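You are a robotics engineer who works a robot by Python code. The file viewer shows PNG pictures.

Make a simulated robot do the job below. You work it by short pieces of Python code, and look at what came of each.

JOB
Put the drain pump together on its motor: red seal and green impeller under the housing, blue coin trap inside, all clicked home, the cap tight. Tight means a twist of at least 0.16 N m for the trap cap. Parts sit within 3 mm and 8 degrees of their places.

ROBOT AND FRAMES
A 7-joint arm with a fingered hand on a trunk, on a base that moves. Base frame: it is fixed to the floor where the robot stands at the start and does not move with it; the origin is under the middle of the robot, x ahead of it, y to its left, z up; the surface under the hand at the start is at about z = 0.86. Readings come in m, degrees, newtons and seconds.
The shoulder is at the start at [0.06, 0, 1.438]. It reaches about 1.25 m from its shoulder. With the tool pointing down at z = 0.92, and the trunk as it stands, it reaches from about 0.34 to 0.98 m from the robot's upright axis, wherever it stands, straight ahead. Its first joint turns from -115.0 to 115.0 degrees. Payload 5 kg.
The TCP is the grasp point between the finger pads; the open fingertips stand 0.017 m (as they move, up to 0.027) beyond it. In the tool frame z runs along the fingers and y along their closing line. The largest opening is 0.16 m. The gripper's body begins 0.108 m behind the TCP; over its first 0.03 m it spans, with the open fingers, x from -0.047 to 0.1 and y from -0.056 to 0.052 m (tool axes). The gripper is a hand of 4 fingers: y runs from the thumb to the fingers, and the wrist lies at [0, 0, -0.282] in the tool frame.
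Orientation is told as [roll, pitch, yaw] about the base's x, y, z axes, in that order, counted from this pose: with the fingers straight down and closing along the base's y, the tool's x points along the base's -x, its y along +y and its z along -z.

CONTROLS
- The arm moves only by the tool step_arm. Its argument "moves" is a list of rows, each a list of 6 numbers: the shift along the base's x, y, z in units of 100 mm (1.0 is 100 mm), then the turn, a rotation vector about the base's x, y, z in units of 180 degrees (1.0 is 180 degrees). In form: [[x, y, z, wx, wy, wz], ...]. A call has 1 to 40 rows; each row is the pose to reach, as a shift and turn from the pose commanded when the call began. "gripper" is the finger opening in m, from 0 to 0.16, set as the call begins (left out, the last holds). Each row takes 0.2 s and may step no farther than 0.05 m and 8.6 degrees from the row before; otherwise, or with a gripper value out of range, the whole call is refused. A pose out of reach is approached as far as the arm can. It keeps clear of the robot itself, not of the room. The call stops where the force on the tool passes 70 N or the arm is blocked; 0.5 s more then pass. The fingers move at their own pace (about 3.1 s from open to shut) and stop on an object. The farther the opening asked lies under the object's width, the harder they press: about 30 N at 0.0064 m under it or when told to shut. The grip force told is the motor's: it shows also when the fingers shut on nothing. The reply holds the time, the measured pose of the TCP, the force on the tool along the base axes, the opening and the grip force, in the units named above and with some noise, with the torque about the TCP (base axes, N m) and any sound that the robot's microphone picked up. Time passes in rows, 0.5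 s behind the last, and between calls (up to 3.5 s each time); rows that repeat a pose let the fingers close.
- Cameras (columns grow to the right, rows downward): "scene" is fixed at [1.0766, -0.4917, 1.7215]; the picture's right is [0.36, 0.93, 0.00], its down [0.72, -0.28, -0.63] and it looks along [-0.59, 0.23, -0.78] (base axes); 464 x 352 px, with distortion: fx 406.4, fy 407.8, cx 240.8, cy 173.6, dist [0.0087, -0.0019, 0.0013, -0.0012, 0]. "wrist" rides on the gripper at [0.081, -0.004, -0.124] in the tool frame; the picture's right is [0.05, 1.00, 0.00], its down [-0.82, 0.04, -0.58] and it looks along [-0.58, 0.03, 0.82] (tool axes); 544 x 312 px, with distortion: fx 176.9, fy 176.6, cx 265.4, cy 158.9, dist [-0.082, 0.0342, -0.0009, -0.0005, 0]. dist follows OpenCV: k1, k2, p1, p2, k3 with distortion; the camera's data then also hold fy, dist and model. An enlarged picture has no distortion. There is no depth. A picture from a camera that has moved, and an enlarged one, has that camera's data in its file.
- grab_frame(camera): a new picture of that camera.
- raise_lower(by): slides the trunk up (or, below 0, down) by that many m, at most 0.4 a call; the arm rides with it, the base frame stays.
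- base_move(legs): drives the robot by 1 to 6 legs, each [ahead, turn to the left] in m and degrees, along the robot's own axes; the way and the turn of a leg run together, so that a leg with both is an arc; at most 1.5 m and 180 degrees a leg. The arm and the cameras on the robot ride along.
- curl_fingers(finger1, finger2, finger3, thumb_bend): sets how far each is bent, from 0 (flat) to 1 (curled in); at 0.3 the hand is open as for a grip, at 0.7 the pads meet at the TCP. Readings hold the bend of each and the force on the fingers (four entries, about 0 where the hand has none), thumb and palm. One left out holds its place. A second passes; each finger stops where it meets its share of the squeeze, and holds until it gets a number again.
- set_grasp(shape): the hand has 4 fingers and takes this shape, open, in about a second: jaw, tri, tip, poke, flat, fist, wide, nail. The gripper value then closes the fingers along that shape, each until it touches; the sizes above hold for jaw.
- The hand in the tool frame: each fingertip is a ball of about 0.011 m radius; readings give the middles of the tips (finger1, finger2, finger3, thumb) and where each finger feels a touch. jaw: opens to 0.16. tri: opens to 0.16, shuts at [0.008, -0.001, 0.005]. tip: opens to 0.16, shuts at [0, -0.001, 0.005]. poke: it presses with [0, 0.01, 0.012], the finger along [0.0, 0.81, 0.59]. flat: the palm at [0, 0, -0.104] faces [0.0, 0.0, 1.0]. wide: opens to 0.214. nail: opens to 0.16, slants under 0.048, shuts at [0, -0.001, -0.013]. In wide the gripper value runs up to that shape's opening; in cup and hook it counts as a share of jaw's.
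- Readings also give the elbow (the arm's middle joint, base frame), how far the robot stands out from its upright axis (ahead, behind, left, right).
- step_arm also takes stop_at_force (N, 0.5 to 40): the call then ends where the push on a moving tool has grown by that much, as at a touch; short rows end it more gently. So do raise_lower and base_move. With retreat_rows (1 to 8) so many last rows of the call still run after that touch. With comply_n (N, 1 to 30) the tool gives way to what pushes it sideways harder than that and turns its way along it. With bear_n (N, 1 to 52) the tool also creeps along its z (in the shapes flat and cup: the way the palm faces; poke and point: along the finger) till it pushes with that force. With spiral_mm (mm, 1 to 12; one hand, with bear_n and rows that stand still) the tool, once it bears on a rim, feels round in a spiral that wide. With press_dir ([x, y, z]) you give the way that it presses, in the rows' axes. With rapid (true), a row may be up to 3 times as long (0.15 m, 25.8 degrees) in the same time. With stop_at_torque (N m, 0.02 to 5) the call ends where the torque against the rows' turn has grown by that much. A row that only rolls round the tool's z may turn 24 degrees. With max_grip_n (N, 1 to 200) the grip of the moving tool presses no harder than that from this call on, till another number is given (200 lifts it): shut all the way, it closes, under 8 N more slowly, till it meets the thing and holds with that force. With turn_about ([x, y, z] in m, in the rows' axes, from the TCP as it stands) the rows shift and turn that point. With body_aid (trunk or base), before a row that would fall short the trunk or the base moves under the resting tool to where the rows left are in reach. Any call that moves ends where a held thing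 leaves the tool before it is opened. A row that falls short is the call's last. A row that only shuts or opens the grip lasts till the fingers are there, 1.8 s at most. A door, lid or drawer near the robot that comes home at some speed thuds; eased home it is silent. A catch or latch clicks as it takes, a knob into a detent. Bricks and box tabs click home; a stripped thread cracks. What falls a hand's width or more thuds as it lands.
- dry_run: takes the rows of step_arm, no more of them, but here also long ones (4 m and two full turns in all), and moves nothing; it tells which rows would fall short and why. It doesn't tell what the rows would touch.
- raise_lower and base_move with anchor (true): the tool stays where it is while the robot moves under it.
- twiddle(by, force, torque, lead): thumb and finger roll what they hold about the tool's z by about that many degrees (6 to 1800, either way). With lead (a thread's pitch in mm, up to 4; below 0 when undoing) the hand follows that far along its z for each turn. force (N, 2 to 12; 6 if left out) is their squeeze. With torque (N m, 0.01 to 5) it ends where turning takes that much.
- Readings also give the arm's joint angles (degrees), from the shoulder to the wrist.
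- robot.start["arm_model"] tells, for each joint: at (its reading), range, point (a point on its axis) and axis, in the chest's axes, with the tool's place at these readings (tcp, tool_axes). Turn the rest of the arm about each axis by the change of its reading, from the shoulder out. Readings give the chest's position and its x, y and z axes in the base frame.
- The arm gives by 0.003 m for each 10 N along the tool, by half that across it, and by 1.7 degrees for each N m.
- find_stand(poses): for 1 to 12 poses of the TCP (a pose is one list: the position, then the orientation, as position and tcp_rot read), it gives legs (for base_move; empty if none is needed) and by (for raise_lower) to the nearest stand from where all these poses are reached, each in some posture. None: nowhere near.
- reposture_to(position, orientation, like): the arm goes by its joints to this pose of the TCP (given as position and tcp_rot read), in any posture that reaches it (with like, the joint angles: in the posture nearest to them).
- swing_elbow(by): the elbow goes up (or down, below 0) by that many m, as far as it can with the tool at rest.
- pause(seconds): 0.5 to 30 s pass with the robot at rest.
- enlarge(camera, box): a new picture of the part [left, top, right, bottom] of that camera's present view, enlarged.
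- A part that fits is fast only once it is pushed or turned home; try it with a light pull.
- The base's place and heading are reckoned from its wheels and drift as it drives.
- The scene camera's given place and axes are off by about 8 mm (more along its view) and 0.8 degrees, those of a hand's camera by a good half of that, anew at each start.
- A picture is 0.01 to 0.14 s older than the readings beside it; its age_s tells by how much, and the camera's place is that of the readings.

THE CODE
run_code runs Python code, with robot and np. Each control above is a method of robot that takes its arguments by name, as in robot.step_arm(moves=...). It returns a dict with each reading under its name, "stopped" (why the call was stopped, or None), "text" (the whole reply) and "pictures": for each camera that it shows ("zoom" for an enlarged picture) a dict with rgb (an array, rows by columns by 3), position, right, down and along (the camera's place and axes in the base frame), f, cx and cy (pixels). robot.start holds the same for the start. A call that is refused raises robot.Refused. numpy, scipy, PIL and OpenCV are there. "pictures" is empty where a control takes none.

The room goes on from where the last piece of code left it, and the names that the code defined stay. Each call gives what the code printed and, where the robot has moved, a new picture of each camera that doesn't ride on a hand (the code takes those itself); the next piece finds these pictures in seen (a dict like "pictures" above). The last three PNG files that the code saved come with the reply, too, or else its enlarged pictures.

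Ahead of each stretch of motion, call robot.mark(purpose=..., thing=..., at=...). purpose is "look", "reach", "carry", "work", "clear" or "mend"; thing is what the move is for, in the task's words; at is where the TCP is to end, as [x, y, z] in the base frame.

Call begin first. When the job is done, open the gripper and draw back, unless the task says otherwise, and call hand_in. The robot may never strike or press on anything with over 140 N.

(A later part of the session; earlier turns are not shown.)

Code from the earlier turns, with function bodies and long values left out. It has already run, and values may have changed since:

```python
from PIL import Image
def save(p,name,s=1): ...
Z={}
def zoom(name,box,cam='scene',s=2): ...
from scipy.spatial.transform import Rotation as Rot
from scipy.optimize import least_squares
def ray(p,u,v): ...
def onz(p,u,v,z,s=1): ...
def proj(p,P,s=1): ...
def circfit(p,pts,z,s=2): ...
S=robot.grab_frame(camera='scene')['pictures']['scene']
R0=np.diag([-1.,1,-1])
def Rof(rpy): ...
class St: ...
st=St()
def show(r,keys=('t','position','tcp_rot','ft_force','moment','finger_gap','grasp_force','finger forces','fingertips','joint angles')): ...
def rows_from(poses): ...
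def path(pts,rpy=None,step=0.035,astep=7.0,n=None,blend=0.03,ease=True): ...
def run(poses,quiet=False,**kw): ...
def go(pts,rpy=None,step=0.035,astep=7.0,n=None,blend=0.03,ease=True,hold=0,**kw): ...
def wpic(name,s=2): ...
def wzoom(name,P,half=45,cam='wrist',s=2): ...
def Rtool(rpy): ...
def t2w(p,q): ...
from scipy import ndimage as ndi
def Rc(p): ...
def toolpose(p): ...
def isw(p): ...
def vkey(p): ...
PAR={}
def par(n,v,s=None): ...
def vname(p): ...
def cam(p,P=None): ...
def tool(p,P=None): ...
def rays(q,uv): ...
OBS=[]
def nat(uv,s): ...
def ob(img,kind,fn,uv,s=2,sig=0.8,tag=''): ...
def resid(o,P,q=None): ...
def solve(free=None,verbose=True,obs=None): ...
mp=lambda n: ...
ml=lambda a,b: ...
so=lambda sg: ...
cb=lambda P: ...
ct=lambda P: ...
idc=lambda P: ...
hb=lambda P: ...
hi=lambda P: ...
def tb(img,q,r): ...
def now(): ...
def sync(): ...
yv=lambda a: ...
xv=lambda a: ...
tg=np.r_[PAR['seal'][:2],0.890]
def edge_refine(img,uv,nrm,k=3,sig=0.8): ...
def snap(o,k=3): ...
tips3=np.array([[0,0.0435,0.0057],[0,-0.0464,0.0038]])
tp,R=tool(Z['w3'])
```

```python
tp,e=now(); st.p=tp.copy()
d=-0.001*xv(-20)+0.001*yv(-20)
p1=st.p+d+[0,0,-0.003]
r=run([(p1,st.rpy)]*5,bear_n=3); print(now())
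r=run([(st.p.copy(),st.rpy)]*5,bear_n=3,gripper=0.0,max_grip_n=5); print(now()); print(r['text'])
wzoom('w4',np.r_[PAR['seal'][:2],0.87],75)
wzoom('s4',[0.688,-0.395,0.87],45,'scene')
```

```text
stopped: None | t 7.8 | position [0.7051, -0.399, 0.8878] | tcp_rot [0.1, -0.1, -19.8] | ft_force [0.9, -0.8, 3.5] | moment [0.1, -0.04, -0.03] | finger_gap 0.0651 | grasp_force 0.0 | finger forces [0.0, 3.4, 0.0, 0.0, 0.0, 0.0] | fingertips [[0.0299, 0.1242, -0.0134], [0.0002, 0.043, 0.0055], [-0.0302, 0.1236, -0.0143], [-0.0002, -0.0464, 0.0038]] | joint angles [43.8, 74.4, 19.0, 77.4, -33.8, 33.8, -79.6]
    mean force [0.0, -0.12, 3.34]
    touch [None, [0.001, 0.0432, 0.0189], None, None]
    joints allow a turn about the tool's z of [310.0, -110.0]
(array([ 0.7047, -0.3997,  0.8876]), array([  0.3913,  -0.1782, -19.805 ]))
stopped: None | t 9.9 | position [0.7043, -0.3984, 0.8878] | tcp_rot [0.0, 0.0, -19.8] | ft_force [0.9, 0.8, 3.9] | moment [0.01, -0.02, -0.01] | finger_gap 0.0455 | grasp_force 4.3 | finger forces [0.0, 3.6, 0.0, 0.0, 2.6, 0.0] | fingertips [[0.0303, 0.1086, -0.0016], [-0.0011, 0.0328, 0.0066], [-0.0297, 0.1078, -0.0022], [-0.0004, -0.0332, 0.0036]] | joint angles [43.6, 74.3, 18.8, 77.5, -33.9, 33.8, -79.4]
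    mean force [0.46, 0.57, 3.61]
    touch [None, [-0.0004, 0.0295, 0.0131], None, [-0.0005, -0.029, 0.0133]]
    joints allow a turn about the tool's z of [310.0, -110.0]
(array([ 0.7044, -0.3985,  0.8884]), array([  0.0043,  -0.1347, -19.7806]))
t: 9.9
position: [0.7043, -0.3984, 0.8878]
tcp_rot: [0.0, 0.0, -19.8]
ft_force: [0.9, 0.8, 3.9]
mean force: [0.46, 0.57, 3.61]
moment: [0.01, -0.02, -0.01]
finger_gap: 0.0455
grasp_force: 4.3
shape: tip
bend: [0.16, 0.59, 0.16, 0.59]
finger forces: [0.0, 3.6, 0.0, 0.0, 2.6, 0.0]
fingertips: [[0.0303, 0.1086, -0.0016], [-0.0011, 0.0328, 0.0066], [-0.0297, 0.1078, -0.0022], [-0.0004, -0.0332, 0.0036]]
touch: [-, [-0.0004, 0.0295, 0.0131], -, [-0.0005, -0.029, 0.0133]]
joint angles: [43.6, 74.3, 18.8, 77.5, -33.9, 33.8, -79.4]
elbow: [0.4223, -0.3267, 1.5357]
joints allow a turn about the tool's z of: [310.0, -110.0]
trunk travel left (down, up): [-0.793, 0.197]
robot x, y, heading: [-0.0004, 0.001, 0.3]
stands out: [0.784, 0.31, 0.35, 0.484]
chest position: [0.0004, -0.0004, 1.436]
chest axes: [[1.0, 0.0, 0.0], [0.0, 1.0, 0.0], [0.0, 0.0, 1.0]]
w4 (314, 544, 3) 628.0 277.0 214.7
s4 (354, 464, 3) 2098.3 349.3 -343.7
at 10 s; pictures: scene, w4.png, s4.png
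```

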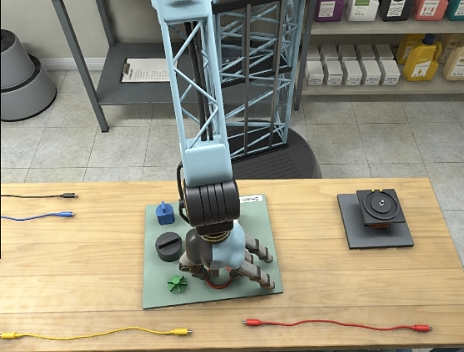

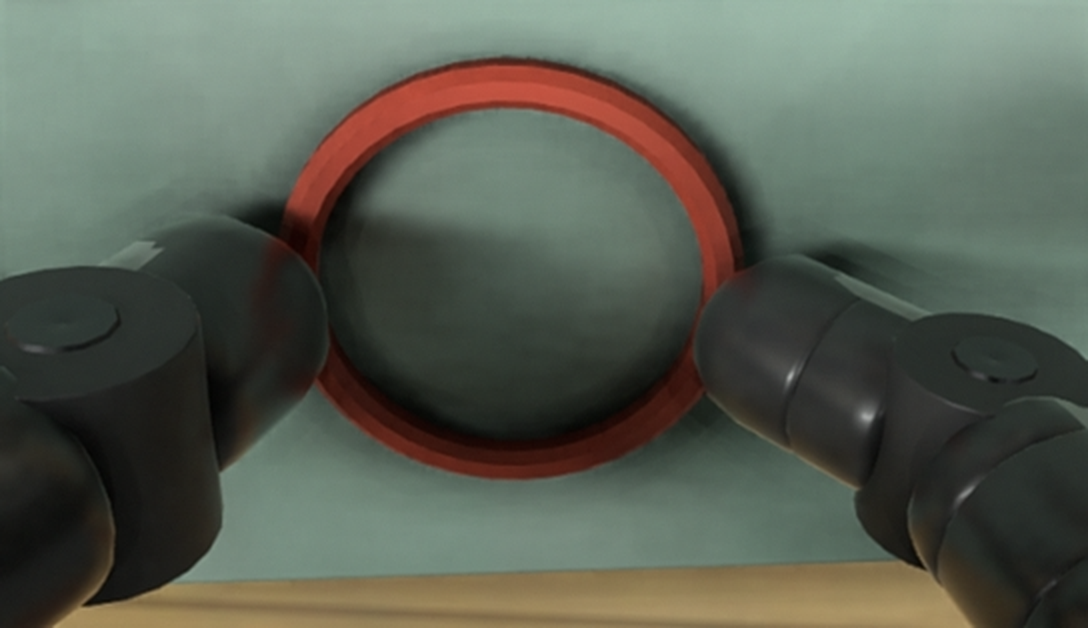

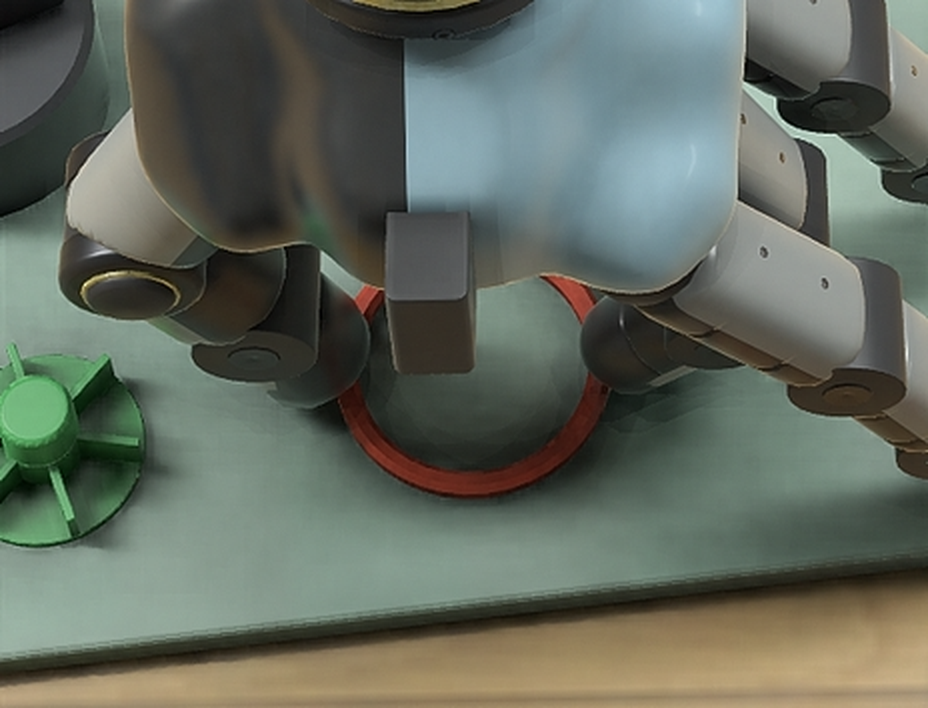

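```python
robot.mark(purpose='carry',thing='red seal',at=[0.7045,-0.3985,0.915])
tp,e=now(); st.p=tp.copy()
r=run([(st.p+[0,0,z],st.rpy) for z in (.003,.008,.016,.024)]); print(now())
wzoom('w5',np.r_[PAR['seal'][:2],0.88],75)
wzoom('s5',[0.688,-0.395,0.87],45,'scene')
```

```text
stopped: stopped in row 4: the held thing left the tool; the commanded pose is now the measured one | t 11.2 | position [0.7044, -0.3991, 0.8946] | tcp_rot [0.0, 0.0, -19.8] | ft_force [-0.3, -0.9, -0.1] | moment [0.02, 0.0, 0.02] | finger_gap 0.0282 | grasp_force 0.0 | finger forces [0.0, 0.0, 0.0, 0.1, 0.0, 0.0] | fingertips [[0.0296, 0.1235, -0.0133], [0.0001, 0.0239, 0.0057], [-0.0296, 0.1229, -0.0136], [-0.0004, -0.0255, 0.004]] | joint angles [43.7, 73.5, 18.9, 78.0, -33.7, 34.1, -79.4]
    joints allow a turn about the tool's z of [310.0, -110.0]
    stopped in row 4 the held thing left the tool; the commanded pose is now the measured one
(array([ 0.7044, -0.3993,  0.8946]), array([  0.0019,  -0.0628, -19.7854]))
w5 (314, 544, 3) 628.0 273.0 207.3
s5 (354, 464, 3) 2098.3 349.3 -343.7
at 12 s; pictures: scene, w5.png, s5.png
```

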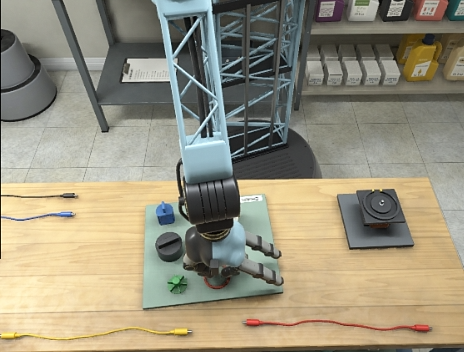

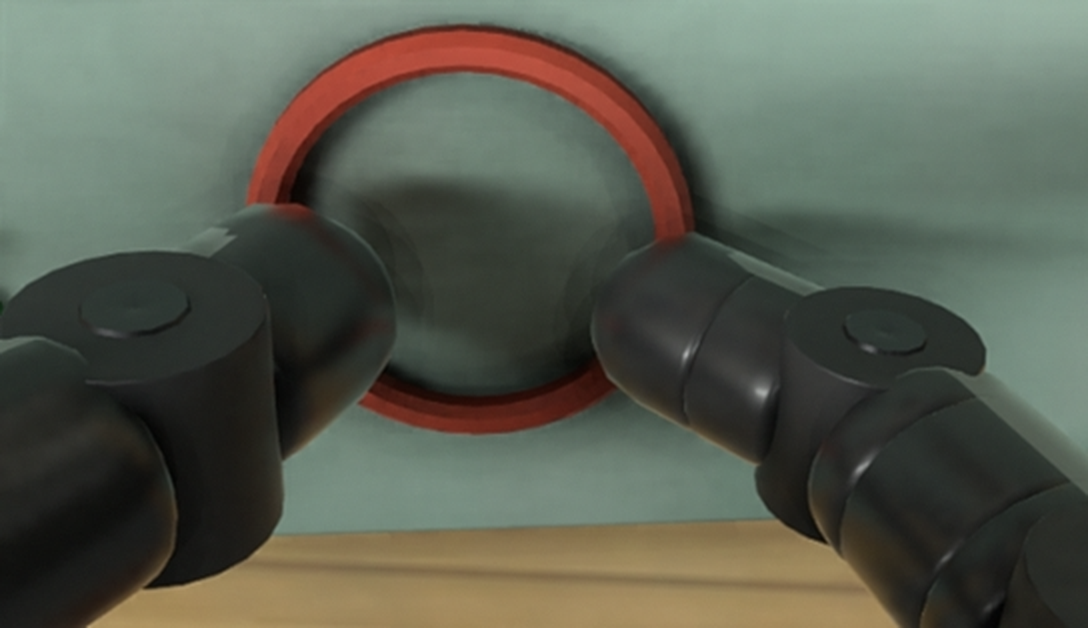

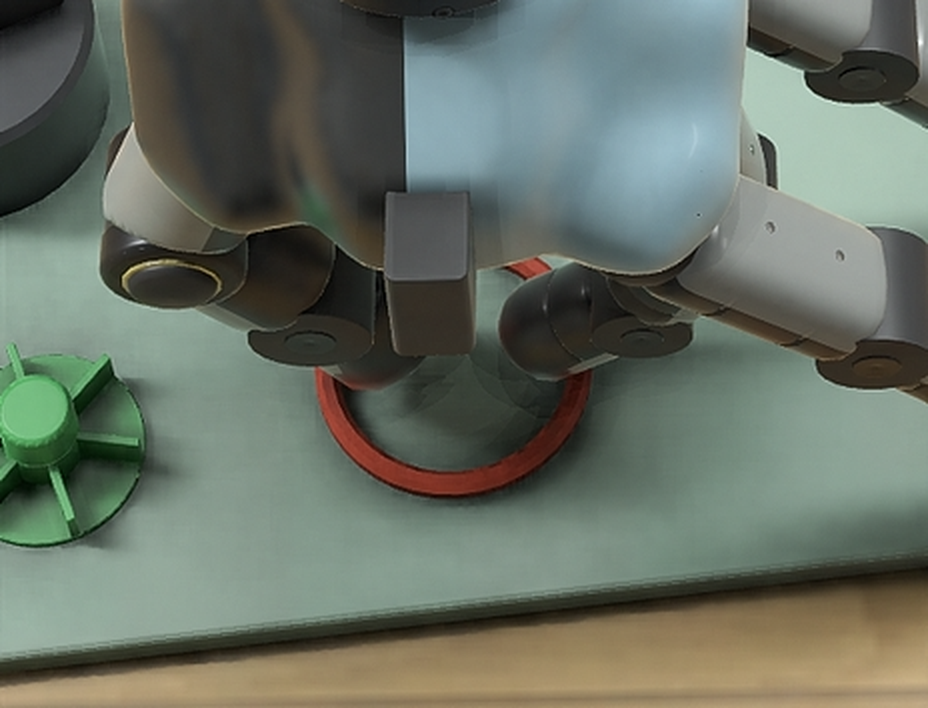

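```python
def fitring(img,outer,inner=(),z=None,k=3,s=2,guess=None):
    q=cam(Z[img]); z=PAR['zm'][0]+.0026 if z is None else z
    x0=np.array(guess if guess is not None else PAR['seal'][:2],float)
    mk=lambda x,sg,uv:dict(img=img,kind='tor',fn=lambda P:(x[0],x[1],z,.0270,sg*.0026),uv=uv)
    os_=[(1,nat(outer,s))]+([(-1,nat(inner,s))] if len(inner) else [])
    for it in range(2):
        sol=least_squares(lambda x:np.concatenate([resid(mk(x,sg,uv),PAR,q) for sg,uv in os_]),x0,x_scale=1e-3); x0=sol.x
        if it==0:
            n=[]
            for sg,uv in os_:
                o=mk(x0,sg,uv); snap(o,k); n.append((sg,o['uv']))
            os_=n
    return x0,np.round(sol.fun,1)
c,e=fitring('w5',[(465,24),(300,100),(250,185),(630,90),(690,205),(470,433),(380,415),(580,408)],[(465,72),(653,220)]); print(c,e)
sealc=c
yaw=-30
pin=np.r_[sealc,0]-0.027*yv(yaw); print(pin)
robot.mark(purpose='mend',thing='red seal',at=[float(pin[0]),float(pin[1]),0.875])
tp,e=now(); st.p=tp.copy()
r=go([st.p+[0,0,0.02],[pin[0],pin[1],0.94]],[0,0,yaw],step=0.025)
r=robot.set_grasp(shape='nail'); show(r)
r=run([(st.p.copy(),st.rpy)],gripper=0.016)
print(now())
wzoom('w6',st.p,85)
wzoom('s6',[0.66,-0.42,0.93],55,'scene')
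```

```text
[ 0.703  -0.4031] [ 1.2 -3.1 -0.8 -2.  -1.1 -1.6 -1.6 -1.4  0.  -0.5]
[ 0.6895 -0.4264  0.    ]
stopped: None | t 13.4 | position [0.6886, -0.4251, 0.9409] | tcp_rot [-0.1, -0.2, -29.5] | ft_force [0.8, -0.5, 0.4] | moment [0.02, -0.03, 0.0] | finger_gap 0.0 | grasp_force 4.7 | finger forces [0.0, 0.0, 0.0, 0.0, 0.0, 0.0] | fingertips [[0.0301, 0.1086, -0.0032], [-0.0001, 0.007, 0.0069], [-0.03, 0.1079, -0.0027], [0.0, -0.0118, 0.0044]] | joint angles [45.5, 69.0, 18.0, 80.5, -30.1, 35.1, -74.0]
    joints allow a turn about the tool's z of [310.0, -120.0]
stopped: None | t 14.3 | position [0.6887, -0.4251, 0.9407] | tcp_rot [0.0, -0.1, -29.6] | ft_force [0.3, 0.4, 0.0] | moment [0.03, 0.0, -0.03] | finger_gap 0.1589 | grasp_force 0.1 | finger forces [0.0, 0.1, 0.0, 0.1, 0.1, 0.0] | fingertips [[0.0293, 0.1231, -0.0139], [0.0002, 0.0836, 0.0095], [-0.0294, 0.1228, -0.0144], [-0.0001, -0.0859, 0.0073]] | joint angles [45.5, 69.0, 18.0, 80.4, -30.1, 35.2, -73.9]
stopped: None | t 18.0 | position [0.6888, -0.4251, 0.9405] | tcp_rot [-0.1, -0.1, -30.0] | ft_force [0.8, 0.0, 0.6] | moment [0.03, 0.01, 0.02] | finger_gap 0.0165 | grasp_force 0.0 | finger forces [0.0, 0.1, 0.0, 0.0, 0.0, 0.0] | fingertips [[0.0293, 0.1231, -0.0139], [0.0002, 0.0183, -0.0124], [-0.0294, 0.1228, -0.0144], [0.0003, -0.0226, -0.0143]] | joint angles [45.4, 69.0, 17.9, 80.4, -30.0, 35.2, -73.6]
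    mean force [0.04, -0.21, -0.14]
    joints allow a turn about the tool's z of [310.0, -120.0]
(array([ 0.6905, -0.4265,  0.9399]), array([  0.0209,  -0.1538, -29.9924]))
w6 (314, 544, 3) 551.9 272.9 178.8
s6 (354, 464, 3) 1715.8 395.4 -166.8
at 18 s; pictures: scene, w6.png, s6.png
```

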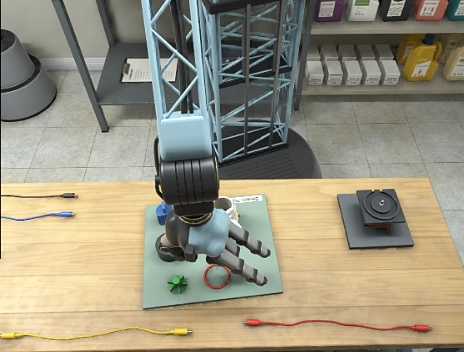

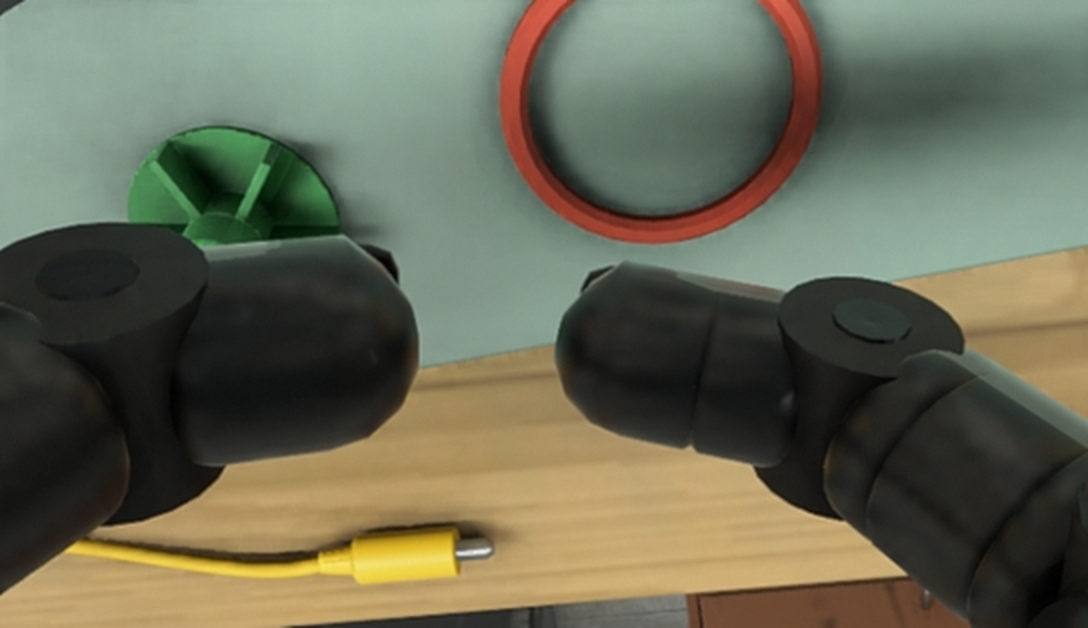

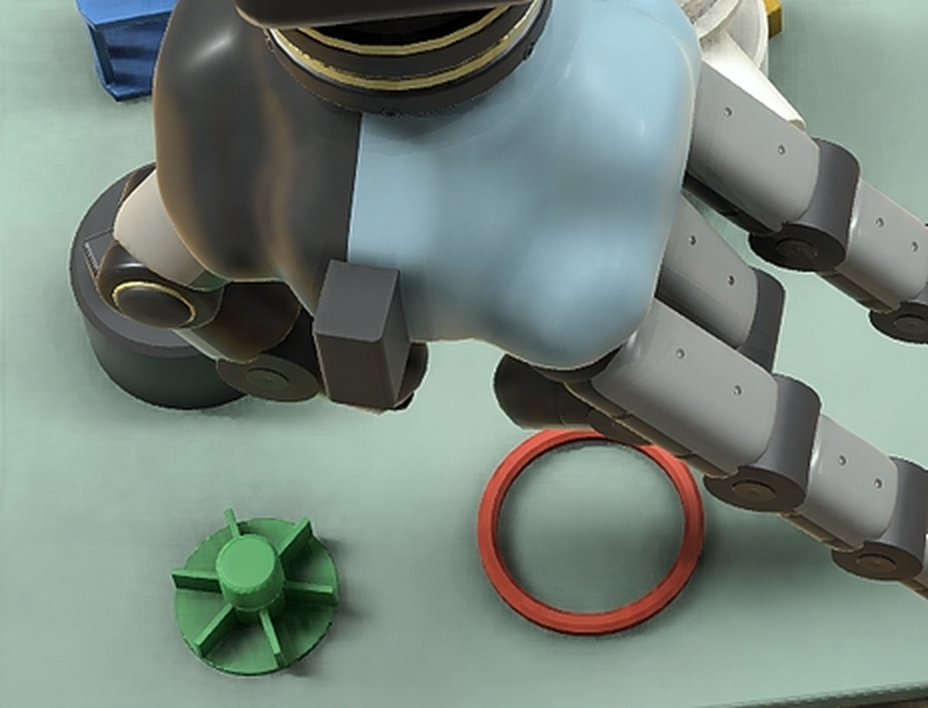

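```python
def intool(img,uv,x=None,y=None,z=None,s=2):
    q=cam(Z[img]); tp,R=tool(Z[img]); o=R.T@(q['position']-tp); d=rays(q,nat(uv,s))@R
    i,v=[(i,v) for i,v in enumerate((x,y,z)) if v is not None][0]
    return o+d*((v-o[i])/d[:,i])[:,None]
print('thumb joint c,top,right',intool('w6',[(87,274),(95,223),(207,270)],x=.015))
print('finger joint',intool('w6',[(872,320),(860,277),(780,315),(963,340)],x=.0125))
print('nails',intool('w6',[(368,244),(397,262),(600,268),(583,285)],x=.006))
c,e=fitring('w6',[(501,95),(822,85),(655,243),(550,205),(775,195)],[(529,95),(793,85),(655,216)],guess=sealc); print(c,e)
tp,R=tool(Z['w6']); print(R.T@(np.r_[c,.87]-tp),R.T@(np.r_[PAR['imp'][:2],.87]-tp))
```

```text
thumb joint c,top,right [[ 0.015  -0.0438 -0.0242]
 [ 0.015  -0.0466 -0.0131]
 [ 0.015  -0.0317 -0.0223]]
finger joint [[ 0.0125  0.0415 -0.0221]
 [ 0.0125  0.0424 -0.0127]
 [ 0.0125  0.0312 -0.022 ]
 [ 0.0125  0.0508 -0.0254]]
nails [[ 0.006  -0.0177  0.0009]
 [ 0.006  -0.0135 -0.0033]
 [ 0.006   0.0124 -0.0024]
 [ 0.006   0.0101 -0.0068]]
[ 0.7032 -0.4028] [-0.6 -0.3 -0.7 -0.6 -0.5 -0.2 -0.6  1.3]
[0.0011 0.0268 0.0699] [-0.0314 -0.0541  0.07  ]
at 18 s; pictures: none, as the robot has not moved
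```

```python
sealc=c; yaw=-33
pin=np.r_[sealc,0]-(0.027-0.0012)*yv(yaw); pin[2]=0.877
robot.mark(purpose='reach',thing='red seal',at=[float(pin[0]),float(pin[1]),0.870])
tp,e=now(); st.p=tp.copy()
r=go([pin+[0,0,0.03],pin],[0,0,yaw],step=0.02,hold=1); print(now(),pin)
wzoom('w7',st.p+0.01*yv(yaw),85)
wzoom('s7',[0.67,-0.44,0.88],50,'scene')
```

```text
stopped: None | t 19.4 | position [0.6883, -0.424, 0.8785] | tcp_rot [0.0, 0.1, -33.0] | ft_force [0.0, 0.2, 0.1] | moment [-0.03, -0.04, -0.01] | finger_gap 0.0164 | grasp_force 0.0 | finger forces [0.0, 0.1, 0.0, 0.1, 0.1, 0.0] | fingertips [[0.0295, 0.1226, -0.0134], [0.0002, 0.0183, -0.0124], [-0.0294, 0.1226, -0.0133], [0.0002, -0.0214, -0.0142]] | joint angles [44.2, 74.8, 16.1, 76.7, -29.6, 32.6, -71.3]
    joints allow a turn about the tool's z of [300.0, -120.0]
(array([ 0.6884, -0.4241,  0.8779]), array([  0.213 ,  -0.1155, -32.9401])) [ 0.6891 -0.4244  0.877 ]
w7 (314, 544, 3) 549.4 233.6 175.5
s7 (354, 464, 3) 1888.7 439.6 -282.2
at 19 s; pictures: scene, w7.png, s7.png
```

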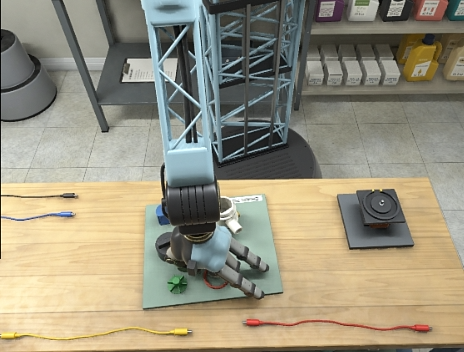

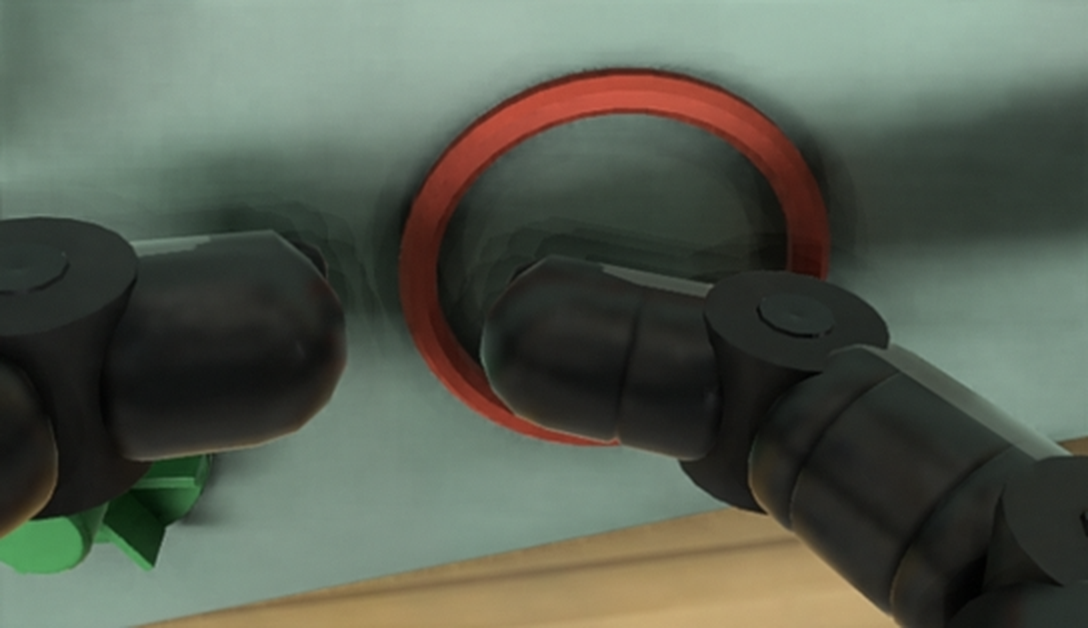

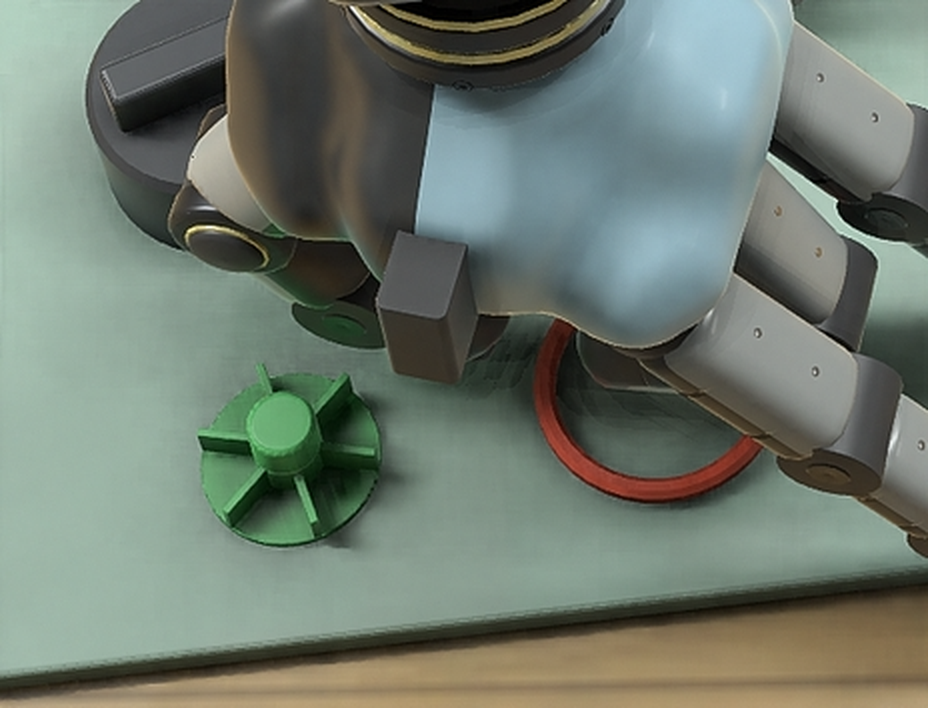

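```python
tp,e=now(); st.p=tp.copy()
p1=np.r_[pin[:2],0.872]
r=run([(p1,st.rpy)]*5,bear_n=3); print(now())
r=run([(st.p.copy(),st.rpy)]*4,bear_n=3,gripper=0.0,max_grip_n=5); print(now())
wzoom('w8',st.p+0.012*yv(yaw),60)
wzoom('s8',[0.67,-0.42,0.88],40,'scene')
```

```text
stopped: None | t 20.6 | position [0.6895, -0.4251, 0.868] | tcp_rot [0.0, 0.0, -33.0] | ft_force [-0.1, 0.8, 0.6] | moment [0.0, -0.02, -0.02] | finger_gap 0.0164 | grasp_force 0.0 | finger forces [0.1, 0.2, 0.0, 0.0, 0.3, 0.1] | fingertips [[0.0295, 0.1226, -0.0134], [0.0002, 0.0183, -0.0124], [-0.0294, 0.1226, -0.0133], [0.0002, -0.0214, -0.0142]] | joint angles [44.0, 75.9, 15.9, 75.8, -29.7, 32.3, -71.4]
    mean force [0.15, -0.34, 0.08]
    joints allow a turn about the tool's z of [300.0, -120.0]
(array([ 0.6902, -0.4254,  0.8667]), array([  0.0335,  -0.2205, -32.9115]))
stopped: None | t 22.1 | position [0.6897, -0.4227, 0.869] | tcp_rot [0.4, 0.0, -33.0] | ft_force [0.4, 1.9, 4.8] | moment [0.43, -0.21, -0.09] | finger_gap 0.0002 | grasp_force 4.6 | finger forces [3.4, 3.2, 1.3, 0.0, 3.0, 0.1] | fingertips [[0.0297, 0.1183, -0.0085], [-0.0001, 0.0099, -0.0121], [-0.0296, 0.1162, -0.0071], [0.0003, -0.0144, -0.0135]] | joint angles [44.2, 75.9, 16.2, 75.8, -29.6, 32.3, -71.6]
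    mean force [-0.1, -0.36, 3.33]
    touch [[0.0299, 0.1181, 0.0002], [-0.002, 0.0008, -0.0047], [-0.0248, 0.1135, 0.0001], [-0.0012, -0.0055, -0.0068]]
    joints allow a turn about the tool's z of [300.0, -120.0]
(array([ 0.6908, -0.4227,  0.8671]), array([  0.4518,  -0.164 , -32.9585]))
w8 (314, 544, 3) 789.8 209.3 181.3
s8 (354, 464, 3) 2360.4 439.3 -379.8
at 22 s; pictures: scene, w8.png, s8.png
```

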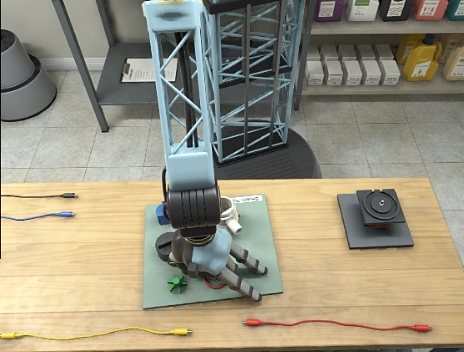

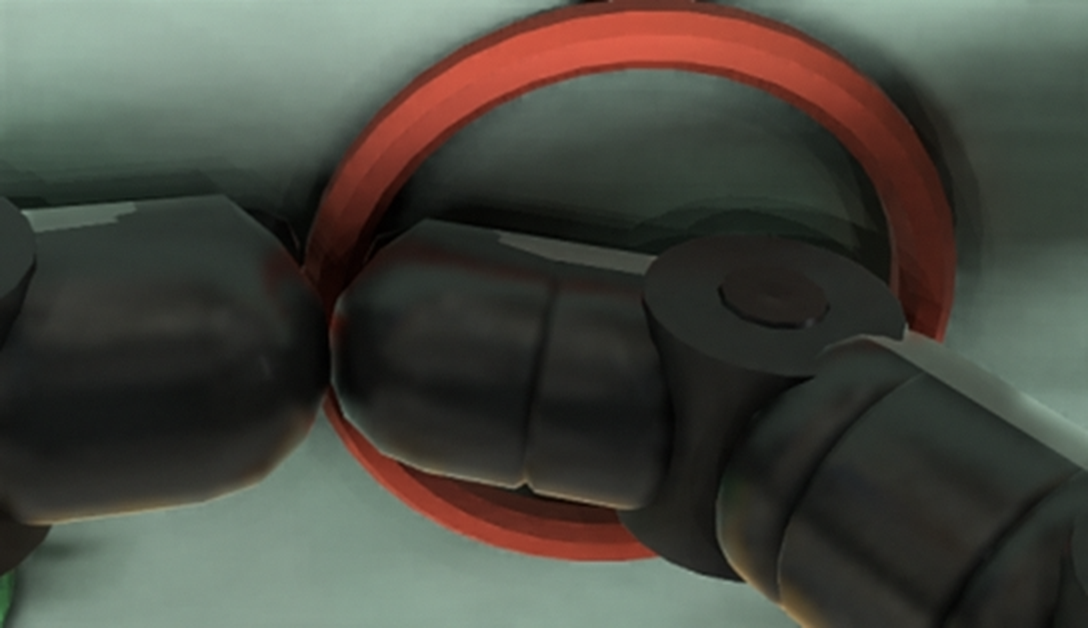

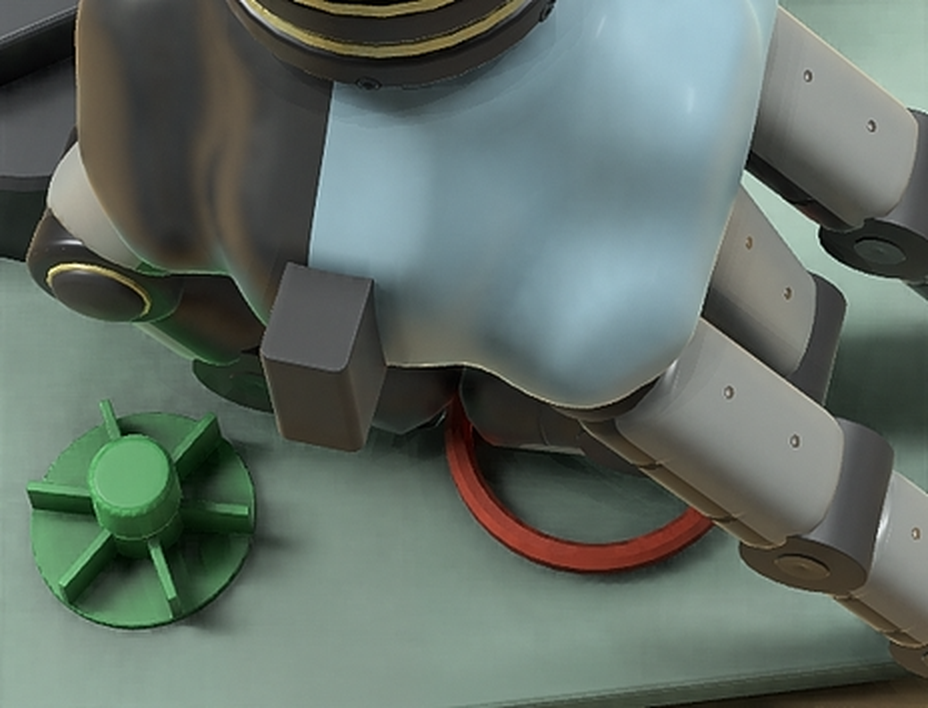

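```python
robot.mark(purpose='carry',thing='red seal',at=[0.69,-0.423,0.90])
tp,e=now(); st.p=tp.copy()
r=run([(st.p+[0,0,z],st.rpy) for z in (.004,.011,.019,.027,.035)]); print(now())
wzoom('w9',st.p+0.02*yv(yaw),60)
wzoom('s9',[0.67,-0.42,0.90],40,'scene')
```

```text
stopped: None | t 23.6 | position [0.6891, -0.4241, 0.9005] | tcp_rot [0.1, -0.1, -32.9] | ft_force [-0.4, -0.2, -0.2] | moment [-0.02, 0.0, 0.0] | finger_gap 0.0 | grasp_force 2.9 | finger forces [0.0, 2.5, 0.0, 0.1, 2.4, 0.0] | fingertips [[0.0292, 0.1068, -0.0026], [0.0, 0.0079, -0.0125], [-0.0308, 0.1092, -0.0023], [-0.0003, -0.013, -0.0134]] | joint angles [44.4, 72.5, 16.4, 78.3, -29.3, 33.2, -71.3]
    touch [None, [-0.0038, -0.0008, -0.0055], None, [-0.0026, -0.0042, -0.0044]]
    joints allow a turn about the tool's z of [300.0, -120.0]
(array([ 0.6888, -0.4246,  0.9003]), array([  0.134 ,  -0.1752, -32.9038]))
w9 (314, 544, 3) 786.2 149.8 171.9
s9 (354, 464, 3) 2360.4 445.1 -356.9
at 24 s; pictures: scene, w9.png, s9.png
```

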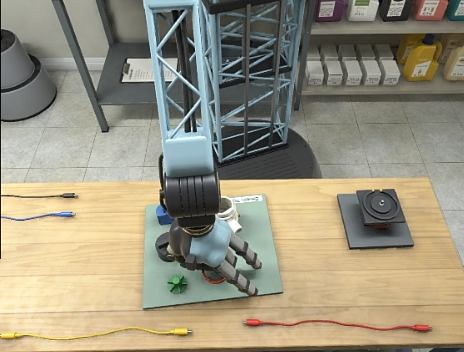

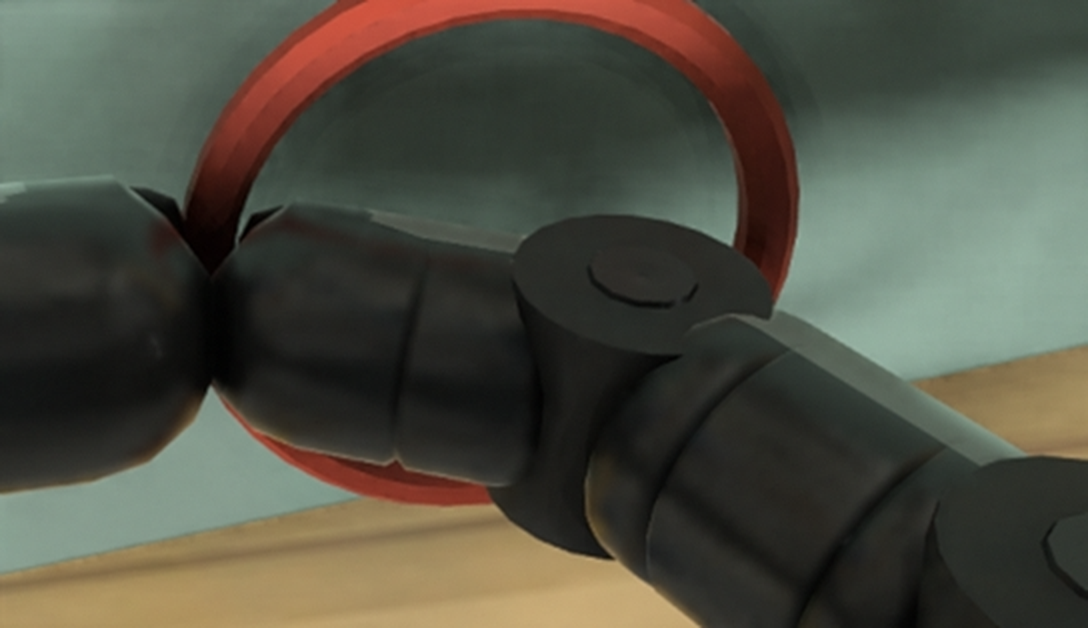

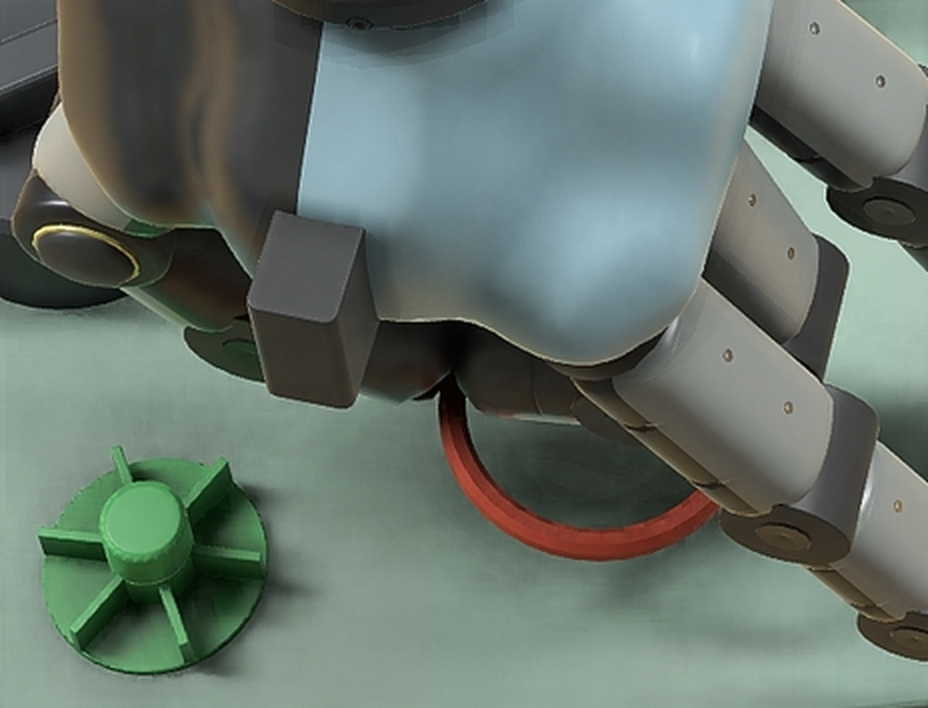

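```python
wzoom('w9b',st.p+0.02*yv(yaw)-0.005*xv(yaw),75)
def circ3(c,n,r,N=720):
    n=np.array(n,float); n/=np.linalg.norm(n); a=np.cross(n,[0,1,0.01]); a/=np.linalg.norm(a); b=np.cross(n,a); t=np.linspace(0,2*np.pi,N,endpoint=False)
    return np.array(c)+r*(np.outer(np.cos(t),a)+np.outer(np.sin(t),b))
def d_tor(q,uv,c,n,Rr,rr):
    C=circ3(c,n,Rr)-q['position']; d=rays(q,uv); D=np.linalg.norm(np.cross(d[:,None,:],C[None]),axis=2); i=D.argmin(1)
    return (D.min(1)-rr)*q['f']/np.linalg.norm(C[i],axis=1)
def ring_in_hand(wimg,items,x0=(0,.025,-.003,0,0),s=2):
    tp,R=tool(Z[wimg]); Q={k:cam(Z[k]) for k in items}
    def f(x): return np.concatenate([d_tor(Q[k],nat(v,s),tp+R@x[:3],R@np.array([x[3],x[4],1]),.027,.0026) for k,v in items.items()])
    so_=least_squares(f,np.array(x0,float),x_scale=[1e-3]*3+[.03]*2,loss='soft_l1'); print(so_.x,np.round(so_.fun,1)); return so_.x
x=ring_in_hand('w9',{'w9':[(186,205),(215,125),(280,42),(245,212),(300,108),(400,40),(530,18),(660,62),(737,190),(800,190),(770,80),(700,3),(440,505),(340,490),(240,428)],
 's9':[(440,415),(465,412),(465,490),(530,545),(600,561),(680,540),(600,530),(520,505),(690,492)]})
q=cam(Z['motor'])
for z in (.92,.93,.94,.95): print(z,circfit(q,[(315,310),(410,215),(562,330),(460,420)],z),np.mean([onz(q,u,v,z,2) for u,v in [(138,155),(590,136),(727,522),(243,545)]],0))
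q=cam(S); B=[onz(q,u,v,.872,3) for u,v in [(1012,583),(1050,742),(1241,735)]]; print(B,(B[0]+B[2])/2)
```

```text
w9b (314, 544, 3) 624.2 169.9 185.3
[-0.0007  0.0241  0.0026 -0.0508 -0.0973] [ 0.1  1.1  1.8  1.  -1.1  0.   1.9  2.7  0.9  1.8  2.2  1.9 -0.8  1.7  3.4 -2.3  0.8 -1.3  0.2  1.5  1.7 -0.8  0.4  0.2]
0.92 (array([0.6939, 0.0119]), np.float64(0.02394814056264722), np.float64(0.0001569640649757703)) [0.6965 0.0069 0.92  ]
0.93 (array([0.6987, 0.0055]), np.float64(0.02364682415799648), np.float64(0.00015498913720812454)) [0.7012 0.0006 0.93  ]
0.94 (array([ 0.7035, -0.0008]), np.float64(0.023345507753338133), np.float64(0.00015301420944962077)) [ 0.706  -0.0057  0.94  ]
0.95 (array([ 0.7083, -0.0072]), np.float64(0.02304419134869764), np.float64(0.0001510392816726075)) [ 0.7107 -0.012   0.95  ]
[array([ 0.6054, -0.0463,  0.872 ]), array([ 0.7474, -0.0933,  0.872 ]), array([0.795 , 0.0481, 0.872 ])] [0.7002 0.0009 0.872 ]
at 24 s; pictures: w9b.png
```

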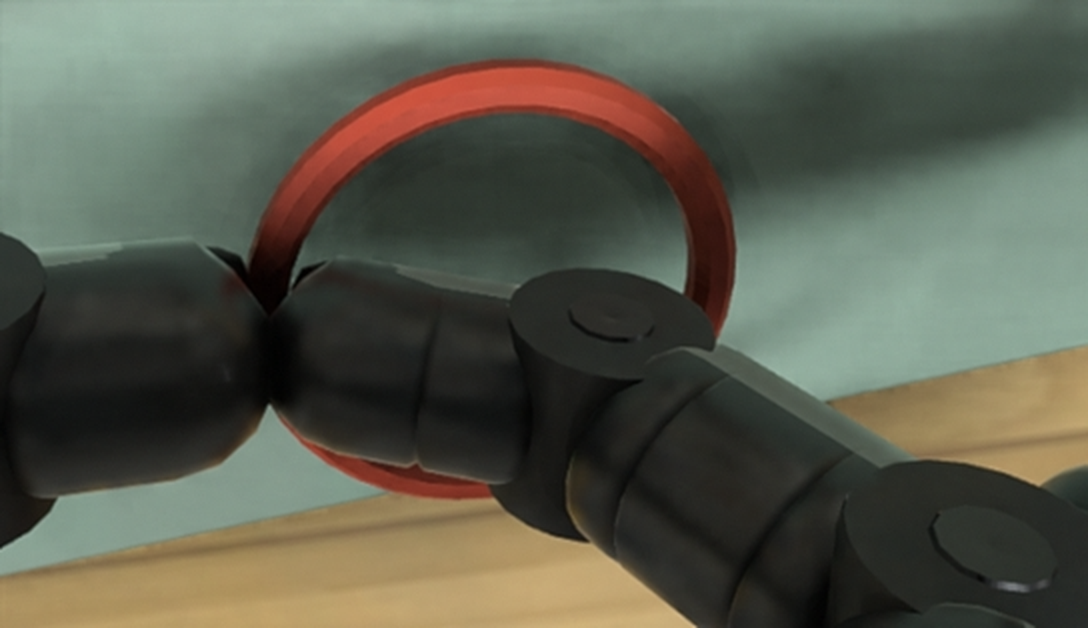

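```python
yaw=-10
mc=np.array([0.700,0.002,0])
tg=mc-0.0241*yv(yaw)+[0,0,0.99]
robot.mark(purpose='carry',thing='red seal',at=[float(tg[0]),float(tg[1]),0.948])
tp,e=now(); st.p=tp.copy()
r=go([[0.695,-0.41,0.98],[0.70,-0.15,1.01],tg],[0,0,yaw],step=0.035,blend=0.05,hold=1); print(now())
wpic('w10')
wzoom('w10m',[0.70,0.002,0.935],75)
wzoom('s10',[0.68,0.01,0.95],45,'scene')
```

```text
stopped: None | t 27.7 | position [0.6963, -0.0204, 0.99] | tcp_rot [0.0, 0.0, -10.2] | ft_force [-1.0, 0.0, -0.3] | moment [0.0, 0.0, -0.01] | finger_gap 0.0 | grasp_force 3.7 | finger forces [0.0, 2.9, 0.0, 0.0, 2.7, 0.0] | fingertips [[0.0302, 0.1105, -0.0034], [0.0, 0.0079, -0.0125], [-0.0292, 0.1109, -0.0029], [-0.0003, -0.013, -0.0134]] | joint angles [13.6, 56.2, 15.0, 104.5, -32.8, 23.7, -54.5]
    touch [None, [-0.0026, -0.0002, -0.0046], None, [-0.0038, -0.0042, -0.0048]]
    joints allow a turn about the tool's z of [310.0, -140.0]
(array([ 0.6959, -0.0222,  0.9889]), array([ -0.0513,  -0.1628, -10.0869]))
w10m (314, 544, 3) 623.4 188.0 276.9
s10 (354, 464, 3) 2094.4 -485.5 52.3
at 28 s; pictures: scene, w10.png, w10m.png, s10.png
```

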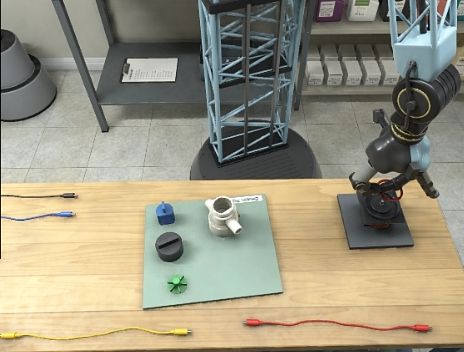

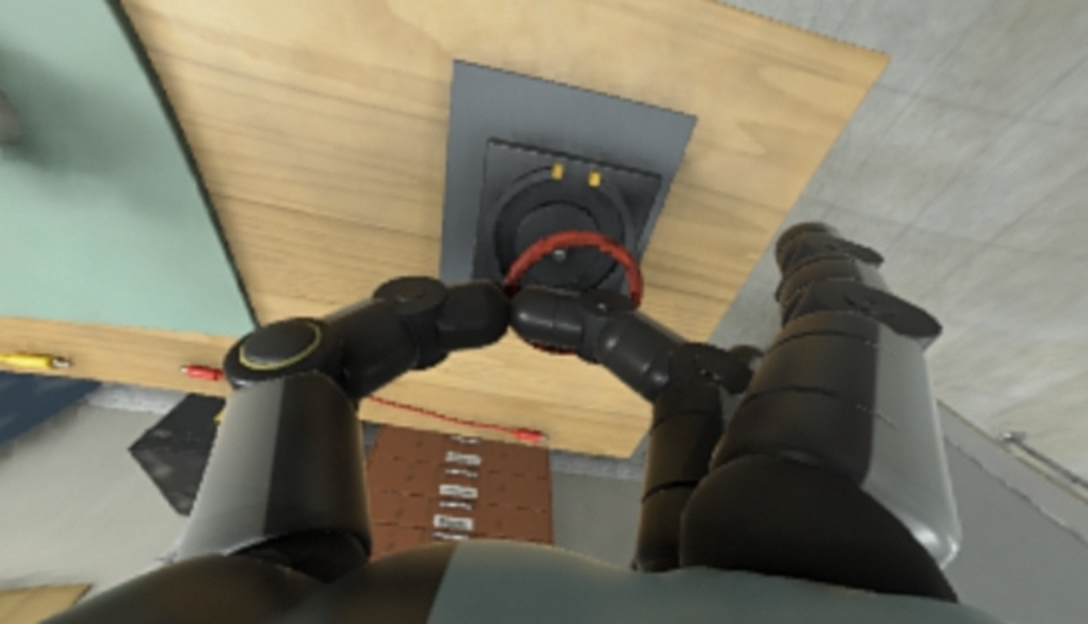

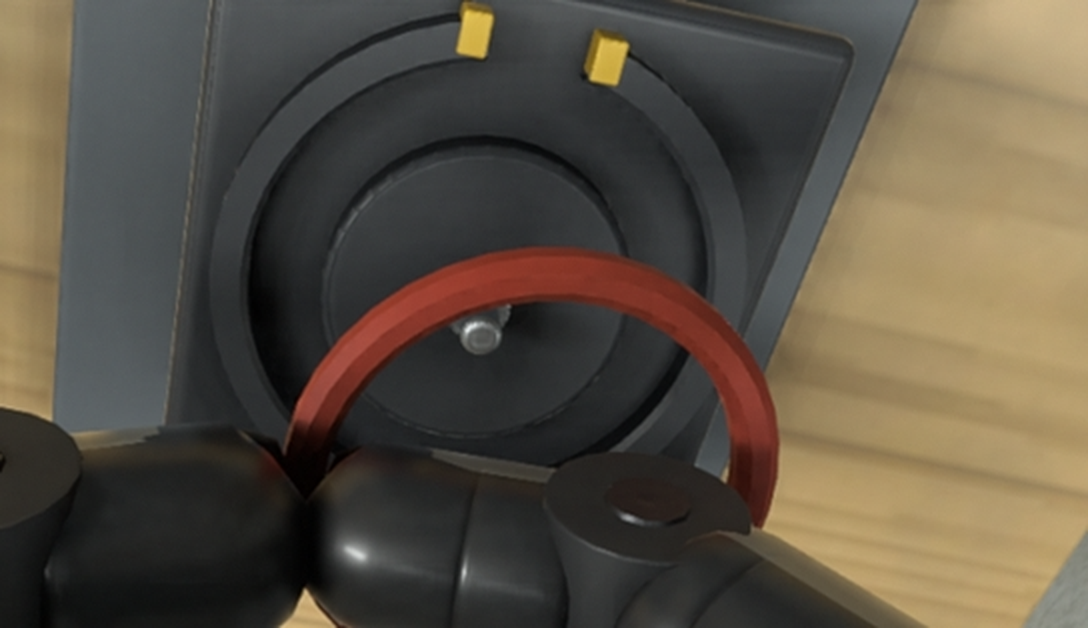

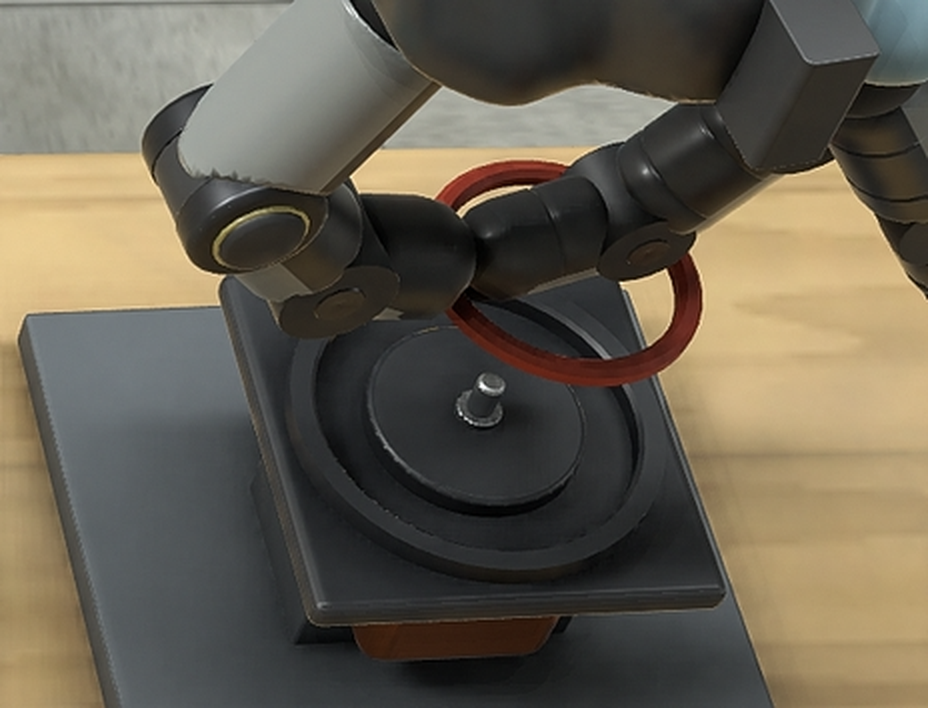

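```python
def gam(img,name,g=0.55,s=2,box=None):
    I=(255*(Z[img]['rgb']/255.)**g).astype(np.uint8); im=Image.fromarray(I); im=im.resize((im.width*s,im.height*s),Image.BICUBIC)
    if box: im=im.crop(box)
    im.save(name)
wzoom('w10n',[0.70,0.002,0.935],46)
z=zoom('w10a',[205,15,365,150],'wrist')
gam('w10n','a.png'); gam('motor','b.png'); gam('w10a','c.png')
```

```text
w10n (314, 544, 3) 1021.4 137.7 347.5
w10a (314, 544, 3) 389.6 226.0 333.2
at 28 s; pictures: a.png, b.png, c.png
```

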